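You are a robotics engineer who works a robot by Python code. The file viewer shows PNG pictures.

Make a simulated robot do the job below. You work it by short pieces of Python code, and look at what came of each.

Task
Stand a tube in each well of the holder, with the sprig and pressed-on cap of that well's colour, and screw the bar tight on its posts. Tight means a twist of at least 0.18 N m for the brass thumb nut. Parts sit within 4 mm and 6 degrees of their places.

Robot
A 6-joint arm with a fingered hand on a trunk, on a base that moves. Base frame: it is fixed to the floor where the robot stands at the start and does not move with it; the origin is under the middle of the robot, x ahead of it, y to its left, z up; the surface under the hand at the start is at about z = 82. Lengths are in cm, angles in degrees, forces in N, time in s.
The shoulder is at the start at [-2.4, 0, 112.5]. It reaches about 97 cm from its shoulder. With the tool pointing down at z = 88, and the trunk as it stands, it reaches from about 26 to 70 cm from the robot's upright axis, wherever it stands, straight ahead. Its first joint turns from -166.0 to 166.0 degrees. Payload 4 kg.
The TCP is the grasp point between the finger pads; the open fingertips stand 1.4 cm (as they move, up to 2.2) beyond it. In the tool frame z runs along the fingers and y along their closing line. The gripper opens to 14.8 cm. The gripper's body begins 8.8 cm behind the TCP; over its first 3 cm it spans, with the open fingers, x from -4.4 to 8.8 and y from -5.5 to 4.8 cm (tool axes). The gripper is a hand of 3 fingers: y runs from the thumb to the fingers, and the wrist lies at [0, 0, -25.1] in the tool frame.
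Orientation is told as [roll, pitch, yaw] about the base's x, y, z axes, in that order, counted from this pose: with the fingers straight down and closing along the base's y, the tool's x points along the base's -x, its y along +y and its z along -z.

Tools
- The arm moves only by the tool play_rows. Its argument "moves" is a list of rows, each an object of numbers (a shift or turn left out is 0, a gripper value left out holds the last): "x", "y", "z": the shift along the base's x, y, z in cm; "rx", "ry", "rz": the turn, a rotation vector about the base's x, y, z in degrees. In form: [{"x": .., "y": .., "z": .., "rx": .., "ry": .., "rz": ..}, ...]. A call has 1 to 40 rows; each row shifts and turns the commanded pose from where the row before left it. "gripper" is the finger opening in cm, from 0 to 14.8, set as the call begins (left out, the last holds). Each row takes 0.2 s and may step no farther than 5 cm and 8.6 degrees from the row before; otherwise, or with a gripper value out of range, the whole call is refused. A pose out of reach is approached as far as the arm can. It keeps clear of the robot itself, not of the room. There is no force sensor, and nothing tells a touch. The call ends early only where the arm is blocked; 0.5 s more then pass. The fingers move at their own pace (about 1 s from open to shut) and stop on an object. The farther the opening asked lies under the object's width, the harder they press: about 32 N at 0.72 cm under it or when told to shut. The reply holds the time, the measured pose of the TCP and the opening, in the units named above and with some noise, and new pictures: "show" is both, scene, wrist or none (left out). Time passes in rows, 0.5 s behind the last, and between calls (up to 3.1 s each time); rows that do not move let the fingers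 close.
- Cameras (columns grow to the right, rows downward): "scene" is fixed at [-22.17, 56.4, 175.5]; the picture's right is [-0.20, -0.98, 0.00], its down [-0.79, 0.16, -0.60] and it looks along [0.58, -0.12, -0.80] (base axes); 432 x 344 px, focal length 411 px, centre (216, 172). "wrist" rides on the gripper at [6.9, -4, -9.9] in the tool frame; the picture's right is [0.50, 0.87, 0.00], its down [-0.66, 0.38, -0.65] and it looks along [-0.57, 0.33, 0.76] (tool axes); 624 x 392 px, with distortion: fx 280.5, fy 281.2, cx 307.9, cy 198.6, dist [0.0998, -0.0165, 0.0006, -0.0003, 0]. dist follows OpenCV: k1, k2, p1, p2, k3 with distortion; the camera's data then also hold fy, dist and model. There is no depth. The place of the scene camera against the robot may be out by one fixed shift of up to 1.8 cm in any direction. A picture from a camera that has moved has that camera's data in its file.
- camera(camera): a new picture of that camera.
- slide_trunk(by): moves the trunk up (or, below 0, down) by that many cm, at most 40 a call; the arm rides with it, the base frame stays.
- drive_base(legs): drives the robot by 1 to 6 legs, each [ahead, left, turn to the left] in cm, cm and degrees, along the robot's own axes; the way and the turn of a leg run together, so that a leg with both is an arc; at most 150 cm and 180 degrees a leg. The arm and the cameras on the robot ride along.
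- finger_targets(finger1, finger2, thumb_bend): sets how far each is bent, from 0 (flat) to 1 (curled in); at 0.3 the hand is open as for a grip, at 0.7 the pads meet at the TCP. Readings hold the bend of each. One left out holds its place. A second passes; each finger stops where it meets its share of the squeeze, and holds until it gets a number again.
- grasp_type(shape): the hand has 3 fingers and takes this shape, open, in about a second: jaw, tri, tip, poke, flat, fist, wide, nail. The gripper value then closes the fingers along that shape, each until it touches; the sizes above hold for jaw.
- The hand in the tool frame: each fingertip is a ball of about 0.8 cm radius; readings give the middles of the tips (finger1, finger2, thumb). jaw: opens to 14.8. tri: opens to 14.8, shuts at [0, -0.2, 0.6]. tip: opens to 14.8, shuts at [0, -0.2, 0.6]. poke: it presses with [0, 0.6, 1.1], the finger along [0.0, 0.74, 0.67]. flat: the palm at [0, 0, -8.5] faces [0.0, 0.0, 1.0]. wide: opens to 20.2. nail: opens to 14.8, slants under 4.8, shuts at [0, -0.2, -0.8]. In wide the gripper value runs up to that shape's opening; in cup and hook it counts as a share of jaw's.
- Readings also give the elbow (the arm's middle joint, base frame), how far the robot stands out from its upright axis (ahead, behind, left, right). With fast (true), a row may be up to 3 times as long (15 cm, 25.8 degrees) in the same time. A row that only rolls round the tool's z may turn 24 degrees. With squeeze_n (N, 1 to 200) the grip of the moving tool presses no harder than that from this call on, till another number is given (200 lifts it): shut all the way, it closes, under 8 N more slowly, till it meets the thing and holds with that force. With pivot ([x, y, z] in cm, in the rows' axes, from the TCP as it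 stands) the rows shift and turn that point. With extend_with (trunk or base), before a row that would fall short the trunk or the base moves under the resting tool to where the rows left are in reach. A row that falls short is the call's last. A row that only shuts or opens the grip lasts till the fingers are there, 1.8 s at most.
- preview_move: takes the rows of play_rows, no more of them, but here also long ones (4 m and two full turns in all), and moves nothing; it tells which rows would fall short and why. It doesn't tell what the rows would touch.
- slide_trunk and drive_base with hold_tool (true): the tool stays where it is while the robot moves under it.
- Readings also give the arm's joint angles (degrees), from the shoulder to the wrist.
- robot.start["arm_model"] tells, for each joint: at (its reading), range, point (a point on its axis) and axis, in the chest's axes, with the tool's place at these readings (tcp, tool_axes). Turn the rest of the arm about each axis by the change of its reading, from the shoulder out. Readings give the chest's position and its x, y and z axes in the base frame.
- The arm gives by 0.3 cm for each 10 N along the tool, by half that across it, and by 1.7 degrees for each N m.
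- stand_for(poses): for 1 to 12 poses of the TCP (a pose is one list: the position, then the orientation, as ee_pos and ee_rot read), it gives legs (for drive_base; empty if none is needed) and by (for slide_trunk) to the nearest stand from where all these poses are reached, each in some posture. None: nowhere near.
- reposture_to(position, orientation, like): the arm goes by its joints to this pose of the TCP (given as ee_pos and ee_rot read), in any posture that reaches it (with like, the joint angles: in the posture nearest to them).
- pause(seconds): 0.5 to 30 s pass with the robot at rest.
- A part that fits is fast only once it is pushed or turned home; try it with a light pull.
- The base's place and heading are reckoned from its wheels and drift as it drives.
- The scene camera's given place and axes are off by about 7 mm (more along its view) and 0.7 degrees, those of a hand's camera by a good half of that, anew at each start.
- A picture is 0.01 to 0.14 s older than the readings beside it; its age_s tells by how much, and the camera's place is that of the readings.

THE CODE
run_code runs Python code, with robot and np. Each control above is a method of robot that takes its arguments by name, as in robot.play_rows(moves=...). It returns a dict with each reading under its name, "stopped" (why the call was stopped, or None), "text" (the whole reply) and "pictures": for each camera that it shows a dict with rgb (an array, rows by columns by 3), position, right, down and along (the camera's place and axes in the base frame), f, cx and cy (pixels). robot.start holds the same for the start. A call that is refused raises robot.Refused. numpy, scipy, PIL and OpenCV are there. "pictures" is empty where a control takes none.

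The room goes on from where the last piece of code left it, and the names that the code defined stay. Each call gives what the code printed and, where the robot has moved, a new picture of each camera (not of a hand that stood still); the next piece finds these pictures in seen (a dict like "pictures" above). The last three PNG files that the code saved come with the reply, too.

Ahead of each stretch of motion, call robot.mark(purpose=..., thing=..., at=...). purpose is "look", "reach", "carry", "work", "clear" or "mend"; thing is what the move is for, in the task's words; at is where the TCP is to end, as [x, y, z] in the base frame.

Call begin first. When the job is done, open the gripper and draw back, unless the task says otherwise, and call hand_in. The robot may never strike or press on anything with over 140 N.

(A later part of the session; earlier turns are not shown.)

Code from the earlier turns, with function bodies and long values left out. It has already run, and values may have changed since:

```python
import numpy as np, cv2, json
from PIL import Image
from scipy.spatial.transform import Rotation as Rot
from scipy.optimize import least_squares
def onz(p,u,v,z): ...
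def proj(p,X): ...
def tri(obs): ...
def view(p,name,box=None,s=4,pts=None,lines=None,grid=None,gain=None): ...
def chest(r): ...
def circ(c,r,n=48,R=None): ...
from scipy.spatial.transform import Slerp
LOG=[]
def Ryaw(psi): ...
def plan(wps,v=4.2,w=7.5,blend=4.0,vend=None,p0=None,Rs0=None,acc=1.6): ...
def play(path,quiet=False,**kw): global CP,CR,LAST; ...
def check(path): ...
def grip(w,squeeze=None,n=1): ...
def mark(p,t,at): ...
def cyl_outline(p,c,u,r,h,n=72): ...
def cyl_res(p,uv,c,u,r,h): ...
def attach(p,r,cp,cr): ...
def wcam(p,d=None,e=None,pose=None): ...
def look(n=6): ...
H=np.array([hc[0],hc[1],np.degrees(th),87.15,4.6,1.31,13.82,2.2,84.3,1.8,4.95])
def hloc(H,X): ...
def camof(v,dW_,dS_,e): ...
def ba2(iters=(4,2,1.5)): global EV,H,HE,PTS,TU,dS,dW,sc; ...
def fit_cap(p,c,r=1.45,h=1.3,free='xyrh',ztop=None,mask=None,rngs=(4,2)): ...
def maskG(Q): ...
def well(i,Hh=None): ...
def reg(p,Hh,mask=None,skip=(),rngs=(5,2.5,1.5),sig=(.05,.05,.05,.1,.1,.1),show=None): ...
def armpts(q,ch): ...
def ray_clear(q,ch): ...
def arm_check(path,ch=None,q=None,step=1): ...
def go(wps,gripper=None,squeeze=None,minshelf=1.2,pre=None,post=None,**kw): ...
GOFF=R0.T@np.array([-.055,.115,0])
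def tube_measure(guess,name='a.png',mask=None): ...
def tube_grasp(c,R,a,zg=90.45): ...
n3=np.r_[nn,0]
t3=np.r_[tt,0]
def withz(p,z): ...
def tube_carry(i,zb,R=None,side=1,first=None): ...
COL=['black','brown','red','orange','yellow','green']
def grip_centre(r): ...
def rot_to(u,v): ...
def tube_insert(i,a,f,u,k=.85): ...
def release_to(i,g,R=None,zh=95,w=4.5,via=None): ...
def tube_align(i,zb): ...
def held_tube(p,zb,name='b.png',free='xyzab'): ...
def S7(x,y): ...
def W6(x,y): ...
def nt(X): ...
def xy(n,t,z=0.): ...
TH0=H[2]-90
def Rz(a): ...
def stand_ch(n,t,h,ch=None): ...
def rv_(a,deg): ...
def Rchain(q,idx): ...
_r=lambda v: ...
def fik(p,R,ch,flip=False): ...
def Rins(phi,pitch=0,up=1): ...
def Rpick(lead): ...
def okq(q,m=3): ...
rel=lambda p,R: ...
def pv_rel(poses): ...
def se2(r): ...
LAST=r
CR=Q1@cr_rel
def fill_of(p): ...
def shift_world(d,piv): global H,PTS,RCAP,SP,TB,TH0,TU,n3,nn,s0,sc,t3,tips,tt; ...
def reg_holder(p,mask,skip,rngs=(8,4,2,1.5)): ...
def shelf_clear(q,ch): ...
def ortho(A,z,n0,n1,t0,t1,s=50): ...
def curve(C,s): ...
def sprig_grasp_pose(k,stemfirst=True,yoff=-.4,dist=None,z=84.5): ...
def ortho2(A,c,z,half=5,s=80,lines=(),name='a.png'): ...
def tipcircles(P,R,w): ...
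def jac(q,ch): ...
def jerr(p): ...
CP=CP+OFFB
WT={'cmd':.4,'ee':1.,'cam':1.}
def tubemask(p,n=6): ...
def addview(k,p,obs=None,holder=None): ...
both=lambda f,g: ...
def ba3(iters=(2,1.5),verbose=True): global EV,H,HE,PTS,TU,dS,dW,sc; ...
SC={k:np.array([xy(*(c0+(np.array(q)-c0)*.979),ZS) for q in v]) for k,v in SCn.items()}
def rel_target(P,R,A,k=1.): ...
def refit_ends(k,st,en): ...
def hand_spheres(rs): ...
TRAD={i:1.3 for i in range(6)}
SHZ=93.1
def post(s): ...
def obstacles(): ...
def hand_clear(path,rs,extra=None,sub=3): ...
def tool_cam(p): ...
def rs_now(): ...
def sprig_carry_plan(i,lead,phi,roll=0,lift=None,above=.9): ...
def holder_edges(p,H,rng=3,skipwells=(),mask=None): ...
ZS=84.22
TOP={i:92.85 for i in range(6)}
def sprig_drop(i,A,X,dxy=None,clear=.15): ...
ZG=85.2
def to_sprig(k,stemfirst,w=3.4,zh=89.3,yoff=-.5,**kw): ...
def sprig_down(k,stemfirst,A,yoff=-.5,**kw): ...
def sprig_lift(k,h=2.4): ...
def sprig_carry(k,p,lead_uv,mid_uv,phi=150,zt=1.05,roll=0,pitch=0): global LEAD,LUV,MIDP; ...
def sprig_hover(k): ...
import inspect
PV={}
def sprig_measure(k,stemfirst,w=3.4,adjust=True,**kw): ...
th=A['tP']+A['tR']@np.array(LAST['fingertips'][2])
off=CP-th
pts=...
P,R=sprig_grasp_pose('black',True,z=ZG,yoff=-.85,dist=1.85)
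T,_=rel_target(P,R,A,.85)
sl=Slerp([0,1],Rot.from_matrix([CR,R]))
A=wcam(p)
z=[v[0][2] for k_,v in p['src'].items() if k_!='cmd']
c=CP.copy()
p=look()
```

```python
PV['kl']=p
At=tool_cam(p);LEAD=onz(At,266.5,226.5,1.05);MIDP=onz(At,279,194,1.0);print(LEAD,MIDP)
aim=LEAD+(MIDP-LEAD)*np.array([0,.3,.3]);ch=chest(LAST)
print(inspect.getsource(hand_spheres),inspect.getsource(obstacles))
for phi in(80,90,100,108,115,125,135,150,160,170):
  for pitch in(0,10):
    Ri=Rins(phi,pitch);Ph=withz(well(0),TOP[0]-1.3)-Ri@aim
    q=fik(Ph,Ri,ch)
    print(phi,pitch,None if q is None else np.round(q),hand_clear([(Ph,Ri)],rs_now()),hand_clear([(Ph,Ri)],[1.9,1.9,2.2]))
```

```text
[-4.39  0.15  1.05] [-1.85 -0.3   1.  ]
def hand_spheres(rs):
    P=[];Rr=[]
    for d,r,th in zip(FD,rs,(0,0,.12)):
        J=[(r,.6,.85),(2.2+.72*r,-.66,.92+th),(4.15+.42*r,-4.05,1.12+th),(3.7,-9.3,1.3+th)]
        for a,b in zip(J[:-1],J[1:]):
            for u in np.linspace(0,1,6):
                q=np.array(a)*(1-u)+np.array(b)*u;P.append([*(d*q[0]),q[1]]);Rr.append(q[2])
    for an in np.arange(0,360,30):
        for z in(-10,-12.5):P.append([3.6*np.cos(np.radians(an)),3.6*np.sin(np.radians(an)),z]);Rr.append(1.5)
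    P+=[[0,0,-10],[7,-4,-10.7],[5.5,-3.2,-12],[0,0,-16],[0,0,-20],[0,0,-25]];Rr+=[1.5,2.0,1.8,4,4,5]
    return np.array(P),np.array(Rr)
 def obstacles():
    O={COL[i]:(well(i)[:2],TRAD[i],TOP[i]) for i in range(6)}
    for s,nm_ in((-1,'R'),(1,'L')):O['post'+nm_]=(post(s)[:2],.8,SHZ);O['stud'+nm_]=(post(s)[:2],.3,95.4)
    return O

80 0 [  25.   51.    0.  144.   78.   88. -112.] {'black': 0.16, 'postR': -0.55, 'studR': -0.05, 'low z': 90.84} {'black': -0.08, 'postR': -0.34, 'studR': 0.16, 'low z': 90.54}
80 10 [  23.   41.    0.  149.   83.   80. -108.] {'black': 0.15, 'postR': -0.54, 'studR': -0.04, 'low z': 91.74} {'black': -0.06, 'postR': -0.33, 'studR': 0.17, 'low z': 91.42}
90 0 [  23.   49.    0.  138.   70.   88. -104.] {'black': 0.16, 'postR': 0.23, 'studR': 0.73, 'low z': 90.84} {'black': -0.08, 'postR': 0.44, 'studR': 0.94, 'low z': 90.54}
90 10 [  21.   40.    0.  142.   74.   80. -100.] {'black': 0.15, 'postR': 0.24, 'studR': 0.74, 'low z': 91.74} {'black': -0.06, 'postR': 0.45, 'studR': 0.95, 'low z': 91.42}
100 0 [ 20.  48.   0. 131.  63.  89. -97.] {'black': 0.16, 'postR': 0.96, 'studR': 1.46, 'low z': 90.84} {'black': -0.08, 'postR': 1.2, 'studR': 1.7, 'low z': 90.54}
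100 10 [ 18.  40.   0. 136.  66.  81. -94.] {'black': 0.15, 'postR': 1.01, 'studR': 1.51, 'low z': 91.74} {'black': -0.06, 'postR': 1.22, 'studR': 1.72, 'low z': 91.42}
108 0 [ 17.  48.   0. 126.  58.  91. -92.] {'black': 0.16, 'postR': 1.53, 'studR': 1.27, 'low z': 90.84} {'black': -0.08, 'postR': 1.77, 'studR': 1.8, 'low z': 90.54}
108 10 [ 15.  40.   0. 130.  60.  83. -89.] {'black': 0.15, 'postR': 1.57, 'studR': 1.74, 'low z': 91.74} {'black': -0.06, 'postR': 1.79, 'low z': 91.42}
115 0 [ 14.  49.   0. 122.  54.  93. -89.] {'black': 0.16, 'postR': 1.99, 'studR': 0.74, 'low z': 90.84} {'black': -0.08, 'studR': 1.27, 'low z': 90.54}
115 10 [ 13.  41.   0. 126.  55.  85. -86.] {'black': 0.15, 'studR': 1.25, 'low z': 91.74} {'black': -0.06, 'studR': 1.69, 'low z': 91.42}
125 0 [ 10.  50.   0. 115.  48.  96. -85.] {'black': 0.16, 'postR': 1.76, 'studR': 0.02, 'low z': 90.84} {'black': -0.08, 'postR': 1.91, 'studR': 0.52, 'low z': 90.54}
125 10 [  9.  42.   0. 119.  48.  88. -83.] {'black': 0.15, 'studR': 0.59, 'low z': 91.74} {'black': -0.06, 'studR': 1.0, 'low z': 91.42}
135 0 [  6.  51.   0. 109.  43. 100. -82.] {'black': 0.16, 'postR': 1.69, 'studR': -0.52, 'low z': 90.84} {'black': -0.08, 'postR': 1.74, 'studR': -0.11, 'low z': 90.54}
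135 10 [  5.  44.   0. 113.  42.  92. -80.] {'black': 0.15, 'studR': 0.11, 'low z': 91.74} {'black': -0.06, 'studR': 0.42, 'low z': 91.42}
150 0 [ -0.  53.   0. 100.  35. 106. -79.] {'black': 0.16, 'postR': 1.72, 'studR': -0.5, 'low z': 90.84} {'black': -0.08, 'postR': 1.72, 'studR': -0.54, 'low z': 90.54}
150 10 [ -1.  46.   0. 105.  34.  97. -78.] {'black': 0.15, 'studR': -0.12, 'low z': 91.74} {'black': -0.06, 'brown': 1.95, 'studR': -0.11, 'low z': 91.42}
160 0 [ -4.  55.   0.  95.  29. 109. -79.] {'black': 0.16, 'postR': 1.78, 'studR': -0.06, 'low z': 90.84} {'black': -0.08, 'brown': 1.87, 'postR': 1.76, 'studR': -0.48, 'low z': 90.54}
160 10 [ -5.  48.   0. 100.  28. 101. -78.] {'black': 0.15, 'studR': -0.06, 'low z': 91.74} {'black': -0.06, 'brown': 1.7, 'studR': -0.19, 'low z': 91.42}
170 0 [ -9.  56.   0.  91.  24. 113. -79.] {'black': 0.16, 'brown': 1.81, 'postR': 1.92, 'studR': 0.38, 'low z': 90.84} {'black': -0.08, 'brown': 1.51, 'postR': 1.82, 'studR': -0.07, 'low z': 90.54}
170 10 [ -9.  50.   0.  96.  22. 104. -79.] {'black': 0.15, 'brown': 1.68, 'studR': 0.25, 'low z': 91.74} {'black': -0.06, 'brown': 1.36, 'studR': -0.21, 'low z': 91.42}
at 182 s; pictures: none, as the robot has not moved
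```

```python
Ri=Rins(108,0);Ph=withz(well(0),TOP[0]+.9)-Ri@aim;sl=Slerp([0,1],Rot.from_matrix([CR,Ri]))
best=None
for mn,mt,mz,fr in((51,61,94,.2),(50,60,94,.2),(49,60,93,.2),(48,58,95,.3),(47,57,96,.35)):
    back=Ph+3.0*n3+[0,0,2.0]+1.0*t3
    wps=[(xy(mn,mt,mz),sl(fr).as_matrix()),(back,sl(.96).as_matrix()),(Ph,Ri)];path=plan(wps,blend=[6,2.5],vend=.8);c=arm_check(path)
    hc=hand_clear(path,rs_now(),[[*LEAD,.4]]);print(len(path),c.get('shelf'),c.get('dq'),hc,check(path)[:60])
    if best is None and c['ok'] and c['shelf']>1.3 and min(hc.values())>.3 and check(path).startswith('every'):best=wps
if best:
    go(best,blend=[6,2.5],vend=.8);A,sA,lw=sprig_hover('black')
```

```text
17 5.187209468754 18.93880130726344 {'black': 0.5, 'postR': 1.94, 'low z': 86.72} every row is in reach
17 5.236600588484972 18.87635245546021 {'black': 0.5, 'postR': 1.94, 'low z': 86.69} every row is in reach
17 5.331413804689614 19.8682685281481 {'black': 0.5, 'postR': 1.94, 'low z': 86.6} every row is in reach
17 5.233738733718527 19.548448048368066 {'black': 0.5, 'postR': 1.94, 'low z': 86.61} every row is in reach
17 5.2173236507568 19.19744892781631 {'black': 0.5, 'postR': 1.94, 'low z': 86.6} every row is in reach
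t 186.2 ee [26.54 49.32 97.87] [123.1, 89.7, 65.0] err [-0.03 -0.13 -0.27] [ 0.27 -0.13  0.01] w 1.11 stop None
reg [-0.06 -0.07  0.05  0.09  0.13 -0.09] 139 res 0.32
[[0.69, 0.65, 0.38], [-0.75, 0.74, 0.46], [0.04, -1.34, 0.48]]
lead-top [ 0.05 -0.09  0.74] mid-top [-0.36 -0.29  3.28]
at 186 s; pictures: scene, wrist, a.png, b.png
```

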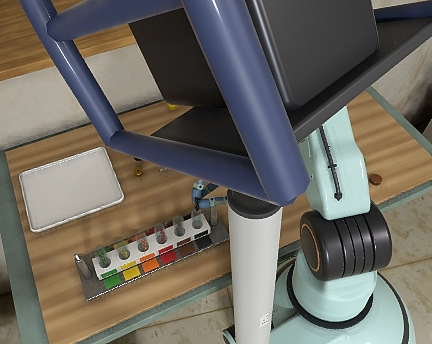

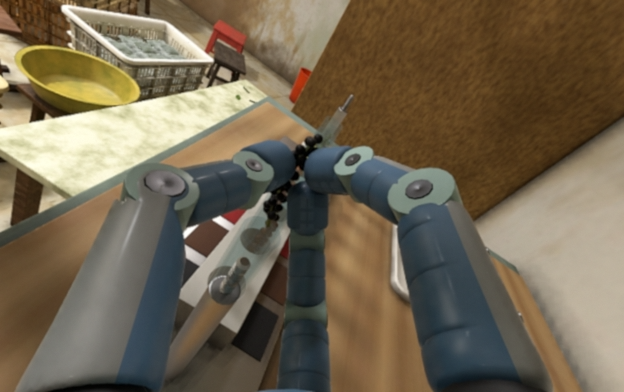

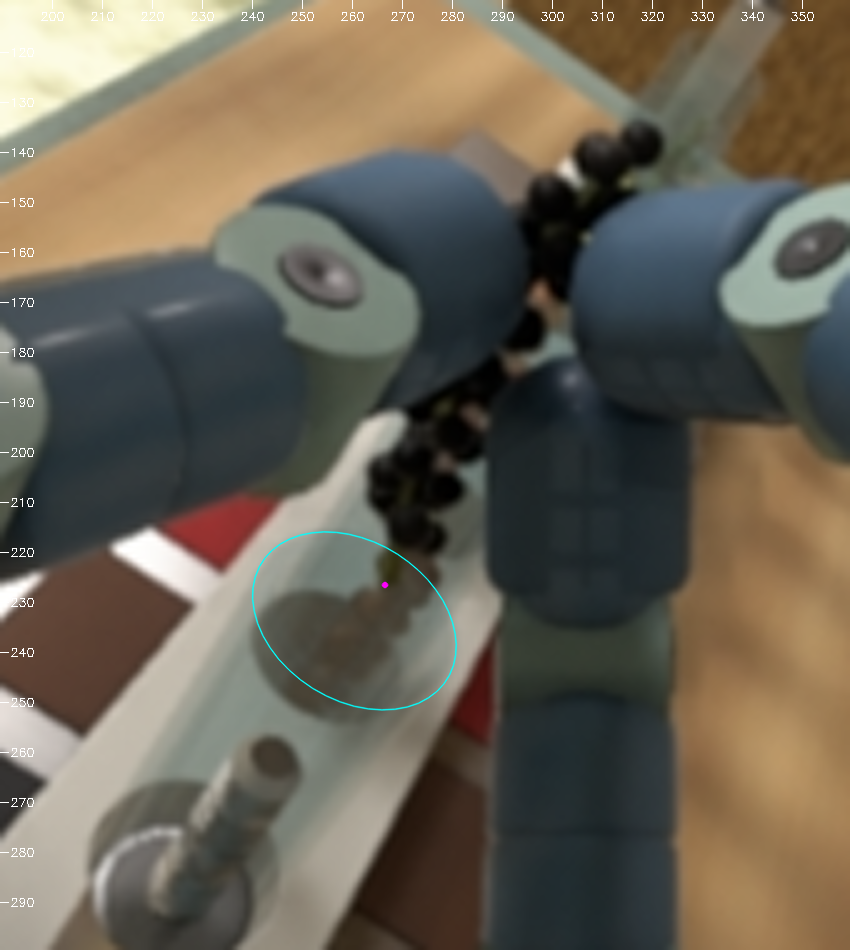

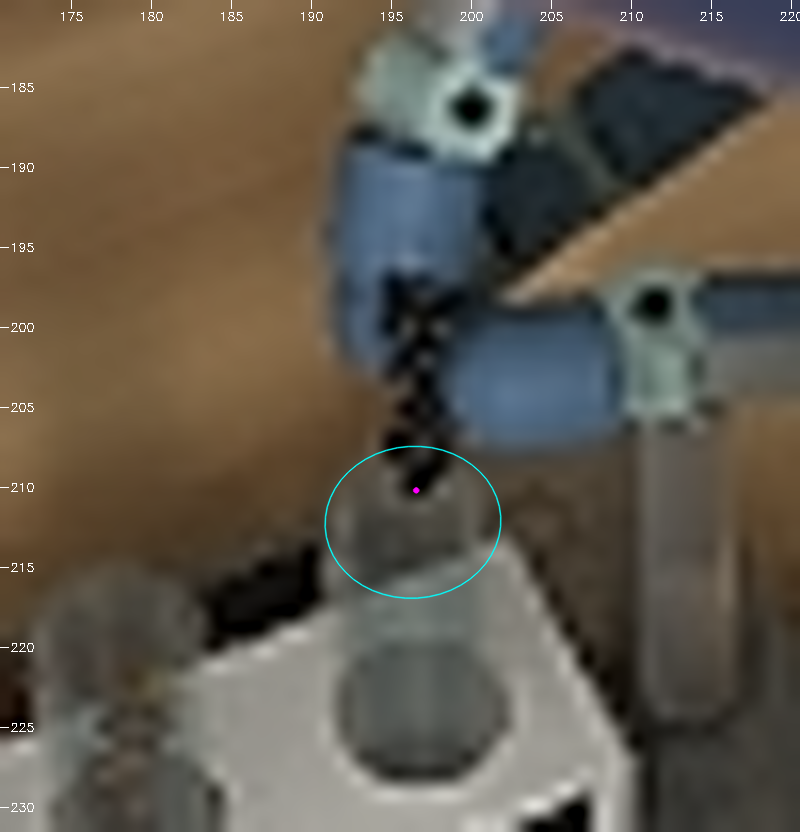

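```python
PV['k1']=look()
X,r=tri([(A,267,226),(sA,196.2,210.3)]);top=withz(well(0),TOP[0]);print(nt(X)-nt(top),r)
Xm,r=tri([(A,279,193),(sA,196.8,205)]);print(nt(Xm)-nt(top),r)
d=withz(well(0),0)-withz(X*.7+Xm*.3,0);print(d)
assert np.linalg.norm(d)<.7
sprig_drop(0,A,X,dxy=d)
PV['k2']=look()
```

```text
[ 0.05 -0.02  0.72] [array([-0., -0.]), array([-0., -0.])]
[-0.3  -0.16  3.31] [array([2.1, 0.1]), array([0.3, 0.4])]
[0.04 0.07 0.  ]
depth 1.0 {'black': 0.37, 'postR': 1.47, 'studR': 1.44, 'low z': 91.09} {'black': 0.16, 'postR': 1.7, 'studR': 1.89, 'low z': 90.84}
t 187.3 ee [26.62 49.45 96.22] [115.4, 89.7, 57.4] err [ 0.02 -0.07 -0.2 ] [ 0.25 -0.16  0.11] w 1.11 stop None
t 188.3 ee [26.61 49.45 96.24] [108.1, 89.8, 50.0] err [ 0.01 -0.07 -0.18] [ 0.15 -0.13  0.01] w 2.58 stop None
at 188 s; pictures: scene, wrist, a.png, b.png
```

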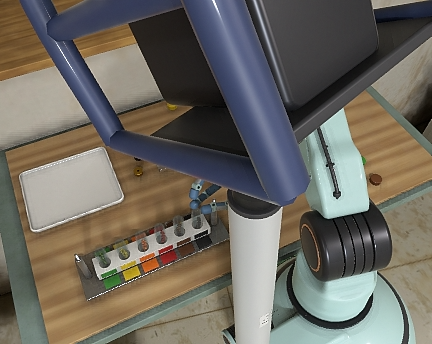

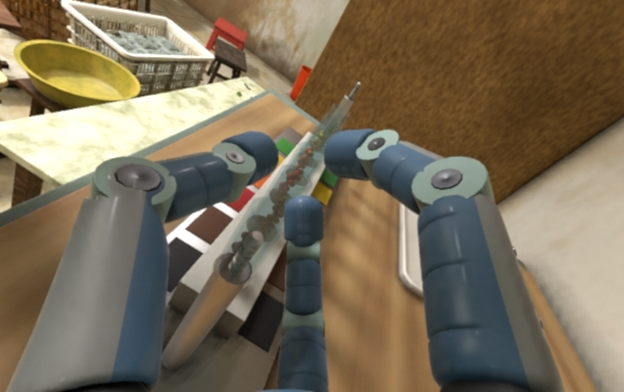

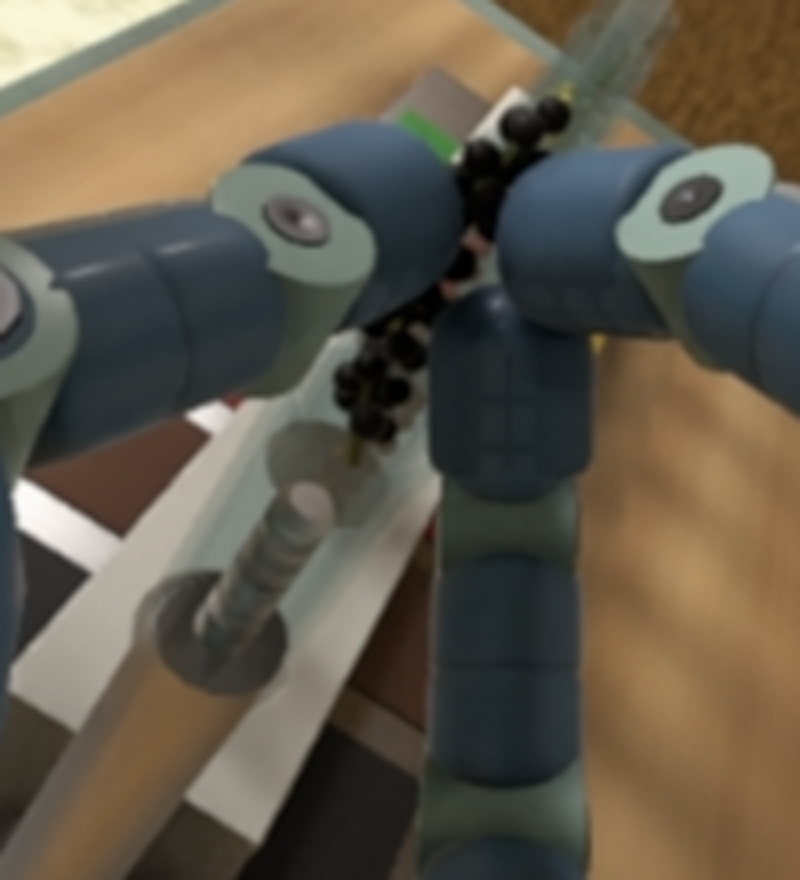

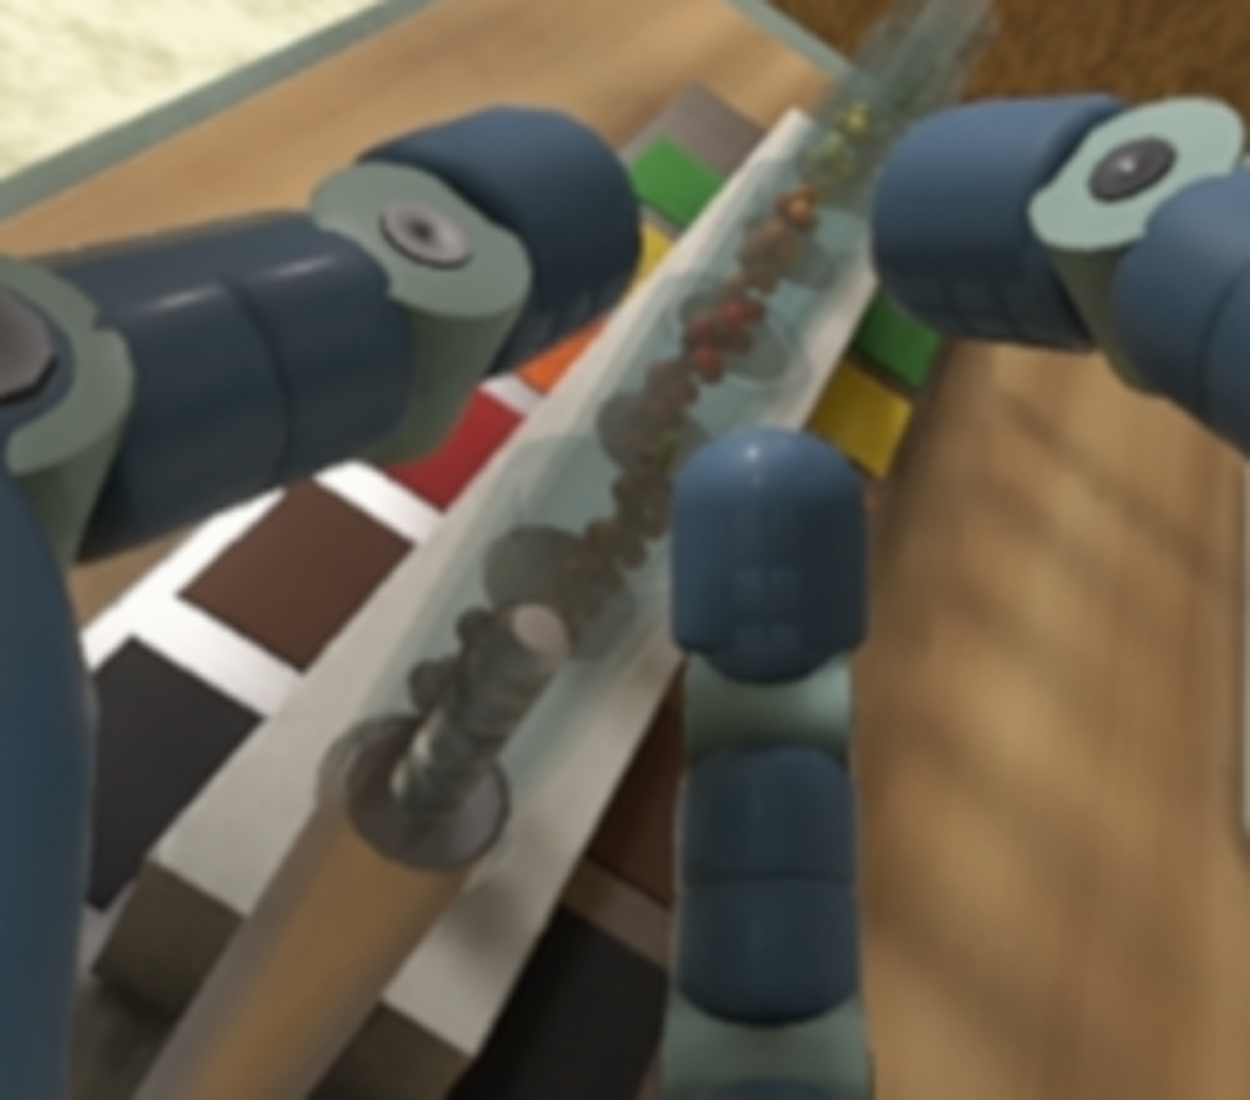

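```python
print(H,SHZ,TRAD,TOP,{k:np.round(nt(v),2) for k,v in PTS.items()})
```

```text
[ 23.27  61.52 103.89  87.15   4.61   1.31  14.03   2.25  84.46   1.82   4.89] 93.1 {0: 1.3, 1: 1.3, 2: 1.3, 3: 1.3, 4: 1.3, 5: 1.3} {0: 92.85, 1: 92.85, 2: 92.85, 3: 92.85, 4: 92.85, 5: 92.85} {'barhole': array([59.18, 42.84, 85.39]), 'barhole2': array([59.3 , 10.84, 85.37]), 'bcap': array([30.83, -7.68, 84.33]), 'bs': array([60.94, 73.71, 84.22]), 'gcap': array([37.77, -7.57, 84.33]), 'gs': array([62.78, 58.81, 84.21]), 'kcap': array([66.49, 47.68, 84.32]), 'nut1': array([60.72, 49.9 , 84.7 ]), 'nut2': array([51.59, 22.06, 84.7 ]), 'ocap': array([30.84, -0.21, 84.33]), 'rcap': array([ 69.23, -12.97,  84.32]), 'rs': array([59.01, 70.59, 84.26]), 'ycap': array([81.11, 31.64, 84.33])}
at 188 s; pictures: none, as the robot has not moved
```

```python
for r in LOG:
    if 'fingertips' in r and 2.0<r.get('gripper',r.get('opening',0))<3.3: print(r['time'] if 'time' in r else '',r['ee_pos'],r.get('gripper',r.get('opening',0)),r['fingertips'])
print(LAST.keys());print(LAST['text'])
```

```text
dict_keys(['stopped', 'text', 'time_s', 'ee_pos', 'ee_rot', 'gripper_width', 'shape', 'bend', 'fingertips', 'joint angles', 'elbow', "joints allow a turn about the tool's z of", 'trunk travel left (down, up)', 'robot x, y, heading', 'stands out', 'chest position', 'chest axes', 'pictures'])
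time_s: 188.3
ee_pos: [26.61, 49.45, 96.24]
ee_rot: [108.1, 89.8, 50.0]
gripper_width: 2.58
shape: jaw
bend: [0.63, 0.63, 0.63]
fingertips: [[1.71, 0.99, 0.6], [-1.78, 1.06, 0.64], [0.05, -2.16, 0.59]]
joint angles: [16.8, 47.8, 0.0, 126.2, 58.3, 91.3, -92.4]
elbow: [36.84, 29.63, 130.63]
joints allow a turn about the tool's z of: [260.0, -80.0]
trunk travel left (down, up): [-27.5, 4.2]
robot x, y, heading: [6.35, 29.12, 16.9]
stands out: [38.8, 27.8, 34.5, 26.0]
chest position: [1.11, 27.78, 112.87]
chest axes: [[0.9486, 0.2874, -0.1322], [-0.2899, 0.957, 0.0], [0.1266, 0.0383, 0.9912]]
at 188 s; pictures: none, as the robot has not moved
```

```python
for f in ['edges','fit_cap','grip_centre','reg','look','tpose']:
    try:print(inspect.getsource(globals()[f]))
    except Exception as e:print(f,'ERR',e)
seen_=set()
for r in LOG:
    if 'fingertips' in r and 1.9<r['gripper_width']<2.53 and round(r['time_s']/6) not in seen_: seen_.add(round(r['time_s']/6));print(r['time_s'],r['gripper_width'],r['fingertips'])
ims=[]
for k,s in(('k1',-1),('k2',-1),('g',1),('y',1)):
    A=reg(PV[k],H,None,(),sig=(.07,.07,.07,.1,.1,.1));c=post(s);u=proj(A,withz(c,94))[0]
    ims.append(view(A,None,(u[0]-40,u[1]-40,u[0]+40,u[1]+40),7,lines=[proj(A,circ(withz(c,SHZ),.8)),proj(A,circ(withz(c,95.4),.3)),proj(A,circ(withz(c,SHZ),.3))],grid=10)[:553,:553])
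Image.fromarray(np.vstack([np.hstack(ims[:2]),np.hstack(ims[2:])])).save('a.png')
```

```text
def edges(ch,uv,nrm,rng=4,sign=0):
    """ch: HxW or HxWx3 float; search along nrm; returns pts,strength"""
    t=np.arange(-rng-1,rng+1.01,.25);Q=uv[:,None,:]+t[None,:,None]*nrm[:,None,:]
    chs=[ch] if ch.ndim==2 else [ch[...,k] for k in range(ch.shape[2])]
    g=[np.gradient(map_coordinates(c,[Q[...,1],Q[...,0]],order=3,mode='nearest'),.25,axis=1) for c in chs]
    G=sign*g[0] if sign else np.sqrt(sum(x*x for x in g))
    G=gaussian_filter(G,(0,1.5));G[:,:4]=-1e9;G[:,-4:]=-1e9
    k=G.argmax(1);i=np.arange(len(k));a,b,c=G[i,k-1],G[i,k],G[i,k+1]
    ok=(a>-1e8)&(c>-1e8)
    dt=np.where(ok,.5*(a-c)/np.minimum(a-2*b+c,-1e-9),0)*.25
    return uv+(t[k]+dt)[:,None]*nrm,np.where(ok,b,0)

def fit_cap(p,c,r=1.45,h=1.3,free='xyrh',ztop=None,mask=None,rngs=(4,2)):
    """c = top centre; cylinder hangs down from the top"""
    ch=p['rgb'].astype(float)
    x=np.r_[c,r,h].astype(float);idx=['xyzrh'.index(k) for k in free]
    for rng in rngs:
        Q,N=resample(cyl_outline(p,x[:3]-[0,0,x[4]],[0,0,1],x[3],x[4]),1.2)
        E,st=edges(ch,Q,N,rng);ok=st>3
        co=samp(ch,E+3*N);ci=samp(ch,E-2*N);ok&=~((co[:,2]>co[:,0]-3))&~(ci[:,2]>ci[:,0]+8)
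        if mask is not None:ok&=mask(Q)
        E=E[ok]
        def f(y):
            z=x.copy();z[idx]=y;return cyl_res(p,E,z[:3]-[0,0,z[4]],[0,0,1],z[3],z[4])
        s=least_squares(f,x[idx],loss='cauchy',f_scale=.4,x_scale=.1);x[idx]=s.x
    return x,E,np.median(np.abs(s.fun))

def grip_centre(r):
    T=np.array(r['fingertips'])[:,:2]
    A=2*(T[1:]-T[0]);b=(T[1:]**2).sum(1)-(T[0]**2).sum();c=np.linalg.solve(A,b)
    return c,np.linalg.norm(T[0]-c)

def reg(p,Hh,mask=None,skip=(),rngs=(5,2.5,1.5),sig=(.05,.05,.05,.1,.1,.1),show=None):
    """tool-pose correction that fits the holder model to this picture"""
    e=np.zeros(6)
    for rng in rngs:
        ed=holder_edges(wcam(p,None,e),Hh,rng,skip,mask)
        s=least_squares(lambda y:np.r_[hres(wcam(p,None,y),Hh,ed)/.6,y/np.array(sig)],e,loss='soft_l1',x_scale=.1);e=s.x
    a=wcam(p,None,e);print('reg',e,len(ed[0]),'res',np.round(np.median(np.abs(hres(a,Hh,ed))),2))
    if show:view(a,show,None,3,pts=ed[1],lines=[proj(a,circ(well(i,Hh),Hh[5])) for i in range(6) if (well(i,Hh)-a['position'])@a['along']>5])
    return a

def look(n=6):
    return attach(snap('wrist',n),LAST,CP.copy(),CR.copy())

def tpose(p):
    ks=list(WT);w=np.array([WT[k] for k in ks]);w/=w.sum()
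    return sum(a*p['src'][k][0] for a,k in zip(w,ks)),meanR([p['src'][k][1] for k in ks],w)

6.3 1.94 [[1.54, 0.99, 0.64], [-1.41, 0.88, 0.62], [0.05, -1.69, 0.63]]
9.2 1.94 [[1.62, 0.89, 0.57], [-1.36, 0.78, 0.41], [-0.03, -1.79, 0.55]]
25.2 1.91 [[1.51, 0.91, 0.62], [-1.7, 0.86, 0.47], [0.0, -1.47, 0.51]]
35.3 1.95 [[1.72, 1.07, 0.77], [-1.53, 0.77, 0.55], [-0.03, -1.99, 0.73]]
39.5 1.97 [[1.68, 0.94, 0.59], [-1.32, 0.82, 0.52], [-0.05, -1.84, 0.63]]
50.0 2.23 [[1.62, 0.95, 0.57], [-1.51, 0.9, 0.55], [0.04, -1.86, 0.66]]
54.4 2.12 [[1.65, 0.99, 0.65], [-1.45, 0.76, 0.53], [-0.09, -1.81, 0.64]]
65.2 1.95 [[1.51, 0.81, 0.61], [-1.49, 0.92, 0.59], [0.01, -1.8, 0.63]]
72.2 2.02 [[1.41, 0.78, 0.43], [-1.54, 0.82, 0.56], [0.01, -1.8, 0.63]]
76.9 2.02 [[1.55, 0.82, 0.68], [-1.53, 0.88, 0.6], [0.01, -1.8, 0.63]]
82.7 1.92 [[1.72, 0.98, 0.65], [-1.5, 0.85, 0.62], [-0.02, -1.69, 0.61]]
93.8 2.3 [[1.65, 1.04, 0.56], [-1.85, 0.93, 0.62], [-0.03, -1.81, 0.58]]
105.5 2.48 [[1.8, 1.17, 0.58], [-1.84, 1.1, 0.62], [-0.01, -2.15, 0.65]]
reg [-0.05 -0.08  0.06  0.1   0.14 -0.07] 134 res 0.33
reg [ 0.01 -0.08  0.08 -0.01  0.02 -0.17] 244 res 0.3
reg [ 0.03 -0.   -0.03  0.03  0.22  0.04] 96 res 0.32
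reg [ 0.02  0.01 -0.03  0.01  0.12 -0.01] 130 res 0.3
at 188 s; pictures: a.png
```

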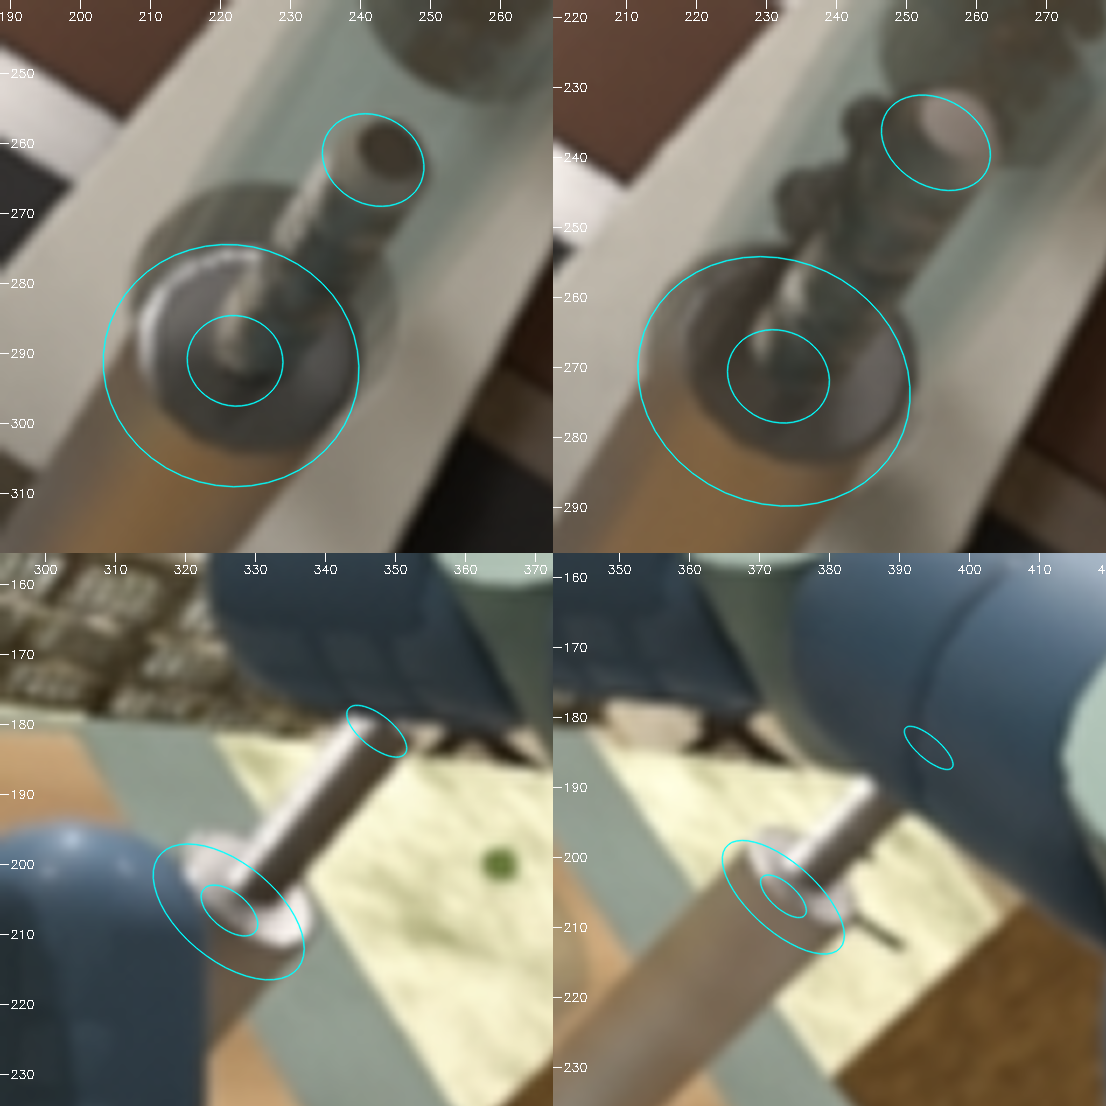

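```python
RA={k:reg(PV[k],H,None,(),sig=(.07,.07,.07,.1,.1,.1)) for k in('k1','k2','g','y')}
def on_axis(A,u,v,c):
    f=lambda z:proj(A,withz(c,z[0]))[0]-[u,v]
    s=least_squares(f,[93.4]);X=onz(A,u,v,s.x[0]);return s.x[0].round(2),np.round(s.fun,1),np.round(hloc(H,X[None]),2)
for k,s,uv in(('k1',-1,(224,289.3)),('k2',-1,(235,269)),('g',1,(328.7,203.5)),('y',1,(376,202.5)),('k1',-1,(243.7,260.8)),('k2',-1,(256.7,234.8))):print(k,on_axis(RA[k],*uv,post(s)))
ch=chest(LAST)
RG=Ryaw(TH0-31.4)
for k in('ocap','bcap','gcap','rcap','kcap','ycap','nut1','nut2'):
    for dz in(0,-6,-10):
        c2=(ch[0]+[0,0,dz],ch[1]);o=[]
        for z in(84.65,88.5):
            q=fik(withz(PTS[k],z),RG,c2);o.append(None if q is None else (np.round(q[[0,1,3,5,6]]),round(float(shelf_clear(q,c2)),1)))
        print(k,dz,o)
for i in(0,5):
  for dz in(0,-6,-10):
    c2=(ch[0]+[0,0,dz],ch[1]);q=fik(withz(well(i),96),RG,c2);print(i,dz,np.round(q),shelf_clear(q,c2))
```

```text
reg [-0.05 -0.08  0.06  0.1   0.14 -0.07] 134 res 0.33
reg [ 0.01 -0.08  0.08 -0.01  0.02 -0.17] 244 res 0.3
reg [ 0.03 -0.   -0.03  0.03  0.22  0.04] 96 res 0.32
reg [ 0.02  0.01 -0.03  0.01  0.12 -0.01] 130 res 0.3
k1 (np.float64(93.27), array([-0.5, -0.3]), array([[-16.  ,   0.02,  93.27]]))
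k2 (np.float64(93.32), array([-1.2, -0.8]), array([[-16.  ,   0.06,  93.32]]))
g (np.float64(93.39), array([0.1, 0. ]), array([[16.  , -0.  , 93.39]]))
y (np.float64(93.43), array([0.2, 0.2]), array([[15.99, -0.02, 93.43]]))
k1 (np.float64(95.53), array([-0.5, -0.4]), array([[-16.  ,   0.03,  95.53]]))
k2 (np.float64(95.59), array([-0.3, -0.2]), array([[-16.  ,   0.01,  95.59]]))
ocap 0 [(array([  56.,   27.,  137.,   14., -138.]), 26.7), (array([  57.,   20.,  137.,   20., -130.]), 27.5)]
ocap -6 [(array([  57.,   17.,  136.,   24., -127.]), 28.2), (array([  58.,   11.,  135.,   30., -124.]), 28.1)]
ocap -10 [(array([  58.,   11.,  135.,   31., -124.]), 28.9), (array([  59.,    5.,  134.,   38., -123.]), 28.3)]
bcap 0 [(array([  62.,   32.,  125.,   21., -136.]), 27.5), (array([  63.,   26.,  125.,   26., -133.]), 27.7)]
bcap -6 [(array([  64.,   23.,  125.,   29., -131.]), 28.3), (array([  64.,   18.,  124.,   35., -129.]), 28.1)]
bcap -10 [(array([  64.,   18.,  124.,   35., -129.]), 28.8), (array([  65.,   13.,  122.,   41., -128.]), 28.3)]
gcap 0 [(array([  55.,   34.,  118.,   25., -123.]), 21.7), (array([  55.,   29.,  118.,   30., -122.]), 21.4)]
gcap -6 [(array([  56.,   26.,  118.,   33., -121.]), 22.5), (array([  56.,   21.,  117.,   38., -120.]), 21.7)]
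gcap -10 [(array([  56.,   21.,  117.,   38., -119.]), 22.9), (array([  57.,   17.,  115.,   44., -119.]), 21.7)]
rcap 0 [(array([ 37.,  69.,  36.,  69., -94.]), 4.0), (array([ 38.,  66.,  36.,  72., -94.]), 1.2)]
rcap -6 [(array([ 38.,  64.,  36.,  74., -94.]), 5.2), (array([ 38.,  62.,  34.,  78., -94.]), 2.5)]
rcap -10 [(array([ 38.,  62.,  33.,  79., -94.]), 6.3), (array([ 38.,  61.,  29.,  84., -94.]), 3.7)]
kcap 0 [(array([-18.,  47.,  81.,  45., -36.]), 0.9), (array([-18.,  43.,  81.,  49., -36.]), -0.8)]
kcap -6 [(array([-18.,  41.,  81.,  51., -36.]), 2.2), (array([-18.,  38.,  80.,  55., -36.]), 0.1)]
kcap -10 [(array([-18.,  37.,  80.,  55., -36.]), 3.0), (array([-18.,  35.,  79.,  60., -36.]), 0.8)]
ycap 0 [(array([ -1.,  67.,  38.,  68., -55.]), -0.4), (array([ -1.,  63.,  38.,  71., -55.]), -2.4)]
ycap -6 [(array([ -1.,  62.,  37.,  73., -55.]), 1.6), (array([ -1.,  60.,  35.,  77., -55.]), -0.2)]
ycap -10 [(array([ -1.,  60.,  35.,  78., -55.]), 3.3), (array([ -1.,  59.,  31.,  83., -55.]), 1.8)]
nut1 0 [(array([-22.,  41.,  93.,  39., -30.]), 4.0), (array([-22.,  37.,  93.,  42., -31.]), 2.4)]
nut1 -6 [(array([-22.,  35.,  93.,  45., -31.]), 5.0), (array([-22.,  32.,  92.,  49., -31.]), 3.0)]
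nut1 -10 [(array([-22.,  32.,  92.,  49., -31.]), 5.7), (array([-23.,  28.,  90.,  54., -31.]), 3.5)]
nut2 0 [(array([ 10.,  28., 123.,  21., -68.]), 9.8), (array([ 10.,  23., 123.,  27., -68.]), 9.1)]
nut2 -6 [(array([ 10.,  20., 123.,  30., -68.]), 11.0), (array([ 10.,  15., 122.,  35., -67.]), 9.5)]
nut2 -10 [(array([ 10.,  15., 122.,  36., -67.]), 11.6), (array([ 10.,  11., 120.,  42., -67.]), 9.7)]
0 0 [-29.   3.   0. 140.  -7.  31. -21.] 20.462542271088566
0 -6 [-30.  -5.   0. 136.  -6.  43. -22.] 20.462128423034933
0 -10 [-30. -10.   0. 132.  -5.  51. -23.] 20.461892828380954
5 0 [-54.  23.   0. 109.  -9.  43.   5.] 20.46088924051001
5 -6 [-55.  18.   0. 106.  -8.  52.   4.] 20.4605131295475
5 -10 [-55.  15.   0. 103.  -7.  58.   3.] 20.460268222089958
at 188 s; pictures: none, as the robot has not moved
```

```python
SHZ=93.35;STZ=95.55
def obstacles():
    O={COL[i]:(well(i)[:2],TRAD[i],TOP[i]) for i in range(6)}
    for s,nm_ in((-1,'R'),(1,'L')):O['post'+nm_]=(post(s)[:2],.72,SHZ);O['stud'+nm_]=(post(s)[:2],.3,STZ)
    return O
RG=Ryaw(TH0-31.4);sl=Slerp([0,1],Rot.from_matrix([CR,RG]))
P1=xy(52,45.5,98.3)
wps=[(CP+[0,0,4.0]+1.0*n3,sl(.04).as_matrix()),(xy(46,43.5,100.5),sl(.5).as_matrix()),(P1,RG)]
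path=plan(wps,blend=[2,4]);print(len(path),arm_check(path),hand_clear(path[1:],[2.9]*3),hand_clear(path,rs_now()),check(path)[:80]);print(WT)
```

```text
16 {'ok': True, 'shelf': np.float64(3.0226993872040513), 'qmin': array([-22.2 ,  15.66,   0.  , 112.07,  -4.09,  44.63, -90.86]), 'qmax': array([ 16.56,  45.2 ,   0.  , 127.3 ,  58.24,  91.47, -30.7 ]), 'qend': array([-22.2 ,  16.32,   0.  , 112.07,  -4.09,  44.63, -30.7 ]), 'dq': np.float64(8.67778202676593)} {'low z': 94.14} {'black': 1.09, 'low z': 92.0} every row is in reach
{'cmd': 0.4, 'ee': 1.0, 'cam': 1.0}
at 188 s; pictures: scene, wrist
```

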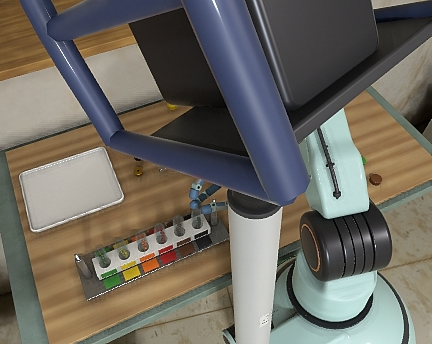

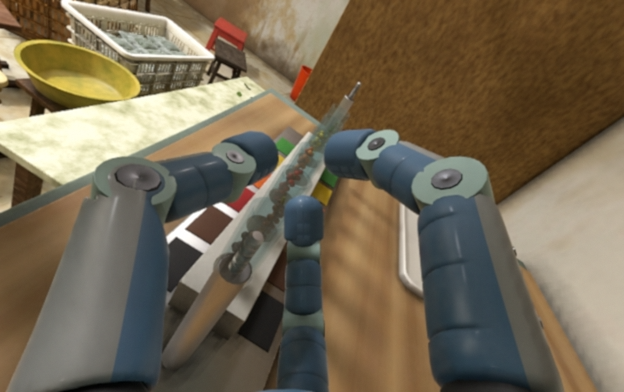

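```python
mark('reach','black cap',withz(PTS['kcap'],84.65))
go(wps,blend=[2,4],gripper=4.2)
PV['over']=look();e0=np.array(LAST['ee_pos'])
r=robot.slide_trunk(by=-10);LAST=r;LOG.append(r);print(r['text']);print(np.array(r['ee_pos'])-e0,CP)
```

```text
t 191.9 ee [39.6  56.54 97.99] [0.1, 0.1, -17.2] err [ 0.04 -0.11 -0.31] [0.13 0.07 0.31] w 4.2 stop None
time_s: 193.7
ee_pos: [39.59, 56.57, 88.12]
ee_rot: [-0.1, 0.3, -17.4]
gripper_width: 4.2
shape: jaw
bend: [0.59, 0.59, 0.59]
fingertips: [[2.56, 1.33, 0.6], [-2.5, 1.51, 0.61], [-0.02, -2.87, 0.62]]
joint angles: [-21.9, 15.1, 0.0, 109.4, -5.3, 45.8, -30.5]
elbow: [19.26, 38.36, 134.78]
trunk travel left (down, up): [-17.5, 14.2]
robot x, y, heading: [6.35, 29.12, 16.9]
stands out: [46.6, 31.3, 34.5, 26.0]
chest position: [-0.16, 27.52, 103.03]
chest axes: [[0.94, 0.2848, -0.1877], [-0.2899, 0.957, 0.0], [0.1797, 0.0544, 0.9822]]
[-0.01  0.03 -9.87] [39.56 56.65 98.3 ]
at 194 s; pictures: scene, wrist
```

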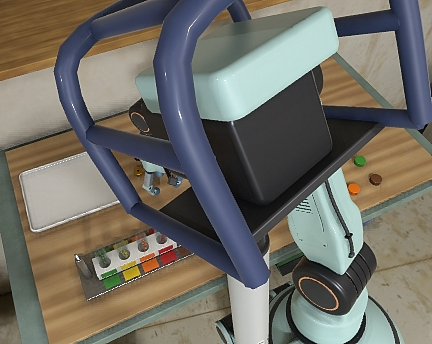

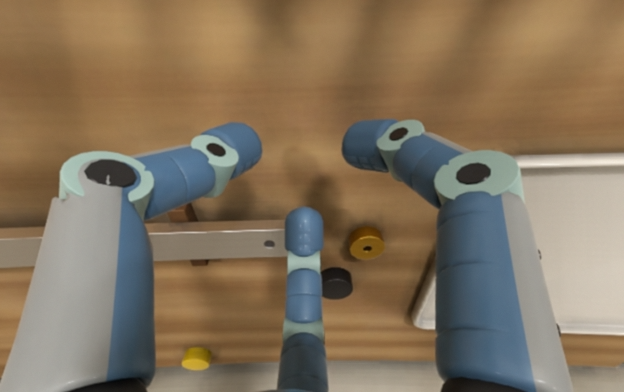

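```python
CP=CP+[0,0,-9.85];PV['low']=look()
print({k:np.round(v[0],2) for k,v in PV['low']['src'].items()})
ZC=84.33;ZGC=84.66
def cap_pose(c,R,z=ZGC):return withz(c,z)-R@GOFF
def cap_measure(key,show='a.png',free='xy'):
    p=look();A=wcam(p);x,E,res=fit_cap(A,PTS[key],CAPR,CAPH,free);print(key,'fit',nt(x[:3]),x[3:],len(E),res.round(2),'moved',np.round(x[:3]-PTS[key],2))
    u=proj(A,x[:3])[0];view(A,show,(u[0]-60,u[1]-55,u[0]+60,u[1]+65),7,pts=E,lines=[proj(A,circ(x[:3],x[3])),proj(A,circ(x[:3]-[0,0,x[4]],x[3]))],grid=10)
    return p,A,x
CAPR,CAPH=1.5,1.21
P=cap_pose(PTS['kcap'],RG)
wps=[(withz(P-3.5*n3,88.1),RG),(withz(P,86.7),RG)];path=plan(wps,blend=2,vend=.8);print(arm_check(path))
go(wps,blend=2,vend=.8)
p,A,x=cap_measure('kcap',free='xyr')
```

```text
{'cmd': array([39.56, 56.65, 88.45]), 'ee': array([39.59, 56.57, 88.12]), 'cam': array([39.55, 56.8 , 88.41])}
{'ok': True, 'shelf': np.float64(2.2655710242114147), 'qmin': array([-21.65,  15.58,   0.  ,  76.09,  -5.48,  46.58, -36.25]), 'qmax': array([-17.71,  34.56,   0.  , 107.89,  -3.83,  59.07, -30.56]), 'qend': array([-17.71,  34.56,   0.  ,  76.09,  -3.83,  59.07, -36.25]), 'dq': np.float64(7.1387876120030995)}
t 195.6 ee [53.06 62.13 86.25] [0.0, 0.5, -17.3] err [-0.06  0.02 -0.45] [0.15 0.48 0.21] w 4.2 stop None
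kcap fit [66.62 47.83 84.32] [1.55 1.21] 158 0.14 moved [0.09 0.18 0.  ]
at 196 s; pictures: scene, wrist, a.png
```

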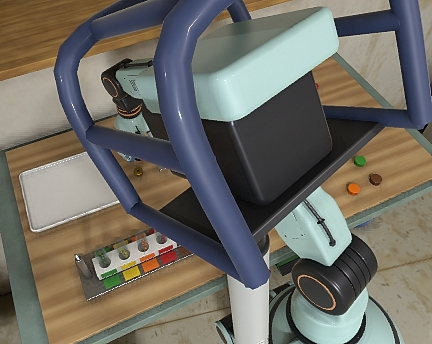

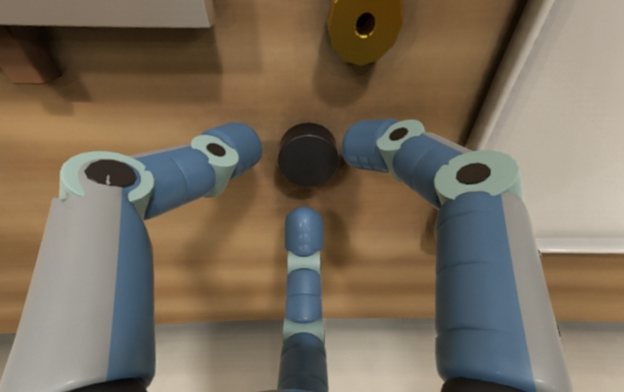

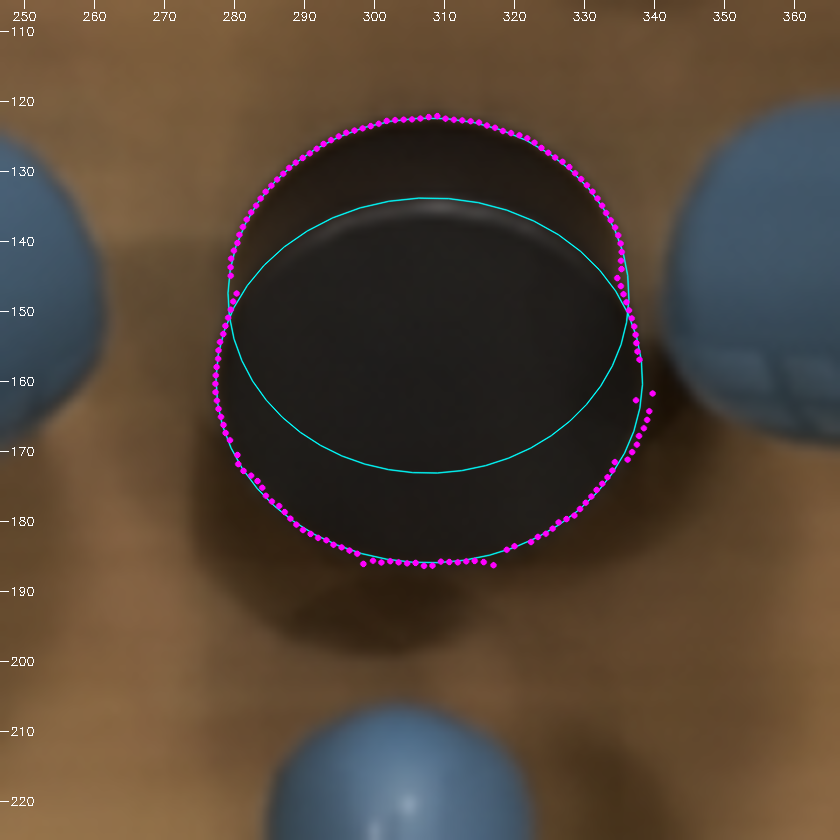

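```python
PV['kc']=p
print({k:np.round(v[0],2) for k,v in p['src'].items()},A['tP'])
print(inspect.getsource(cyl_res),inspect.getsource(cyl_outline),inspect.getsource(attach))
ims=[];EE={}
for k in('over','low','kc'):
    a=wcam(PV[k]);x,E,res=fit_cap(a,PTS['kcap'],1.52,1.21,'xyr');EE[k]=(a,E);print(k,nt(x[:3]),x[3],len(E),res)
    u=proj(a,x[:3])[0];ims.append(view(a,None,(u[0]-35,u[1]-40,u[0]+35,u[1]+30),5,pts=E)[:345,:345])
for k in('over','low','kc'):
    a=wcam(PV[k]);u=proj(a,PTS['nut1'])[0];ims.append(view(a,None,(u[0]-35,max(0,u[1]-35),u[0]+35,max(0,u[1]-35)+70),5,pts=[u],grid=10)[:345,:345])
Image.fromarray(np.vstack([np.hstack(ims[:3]),np.hstack(ims[3:])])).save('a.png')
s=least_squares(lambda y:np.concatenate([cyl_res(a,E,y[:3]-[0,0,y[4]],[0,0,1],y[3],y[4]) for a,E in EE.values()]),np.r_[PTS['kcap'],1.5,1.2],loss='cauchy',f_scale=.4);print(nt(s.x[:3]),s.x[3:])
```

```text
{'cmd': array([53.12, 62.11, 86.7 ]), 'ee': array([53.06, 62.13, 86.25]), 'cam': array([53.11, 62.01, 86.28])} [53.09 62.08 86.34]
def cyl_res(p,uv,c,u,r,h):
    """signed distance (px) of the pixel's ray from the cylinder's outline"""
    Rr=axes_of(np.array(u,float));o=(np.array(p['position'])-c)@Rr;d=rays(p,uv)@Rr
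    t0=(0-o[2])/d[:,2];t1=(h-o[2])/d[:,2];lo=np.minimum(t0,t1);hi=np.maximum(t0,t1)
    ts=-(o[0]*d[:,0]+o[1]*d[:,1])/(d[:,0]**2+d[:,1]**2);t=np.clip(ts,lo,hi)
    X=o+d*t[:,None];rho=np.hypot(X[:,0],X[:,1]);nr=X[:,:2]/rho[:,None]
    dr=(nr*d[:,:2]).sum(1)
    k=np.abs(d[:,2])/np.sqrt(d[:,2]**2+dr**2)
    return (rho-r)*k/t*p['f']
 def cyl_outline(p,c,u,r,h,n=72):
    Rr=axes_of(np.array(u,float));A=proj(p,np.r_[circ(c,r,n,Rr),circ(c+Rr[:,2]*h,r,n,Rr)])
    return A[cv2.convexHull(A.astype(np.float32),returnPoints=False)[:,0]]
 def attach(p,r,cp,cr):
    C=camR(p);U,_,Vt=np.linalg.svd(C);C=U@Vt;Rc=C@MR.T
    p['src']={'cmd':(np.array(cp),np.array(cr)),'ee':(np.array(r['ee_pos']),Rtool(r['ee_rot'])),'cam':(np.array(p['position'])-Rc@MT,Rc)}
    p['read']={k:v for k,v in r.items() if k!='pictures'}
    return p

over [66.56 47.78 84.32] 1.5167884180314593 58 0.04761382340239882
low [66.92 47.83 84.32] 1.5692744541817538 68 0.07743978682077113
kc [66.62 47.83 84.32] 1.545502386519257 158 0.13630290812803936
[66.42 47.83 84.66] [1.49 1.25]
at 196 s; pictures: a.png
```

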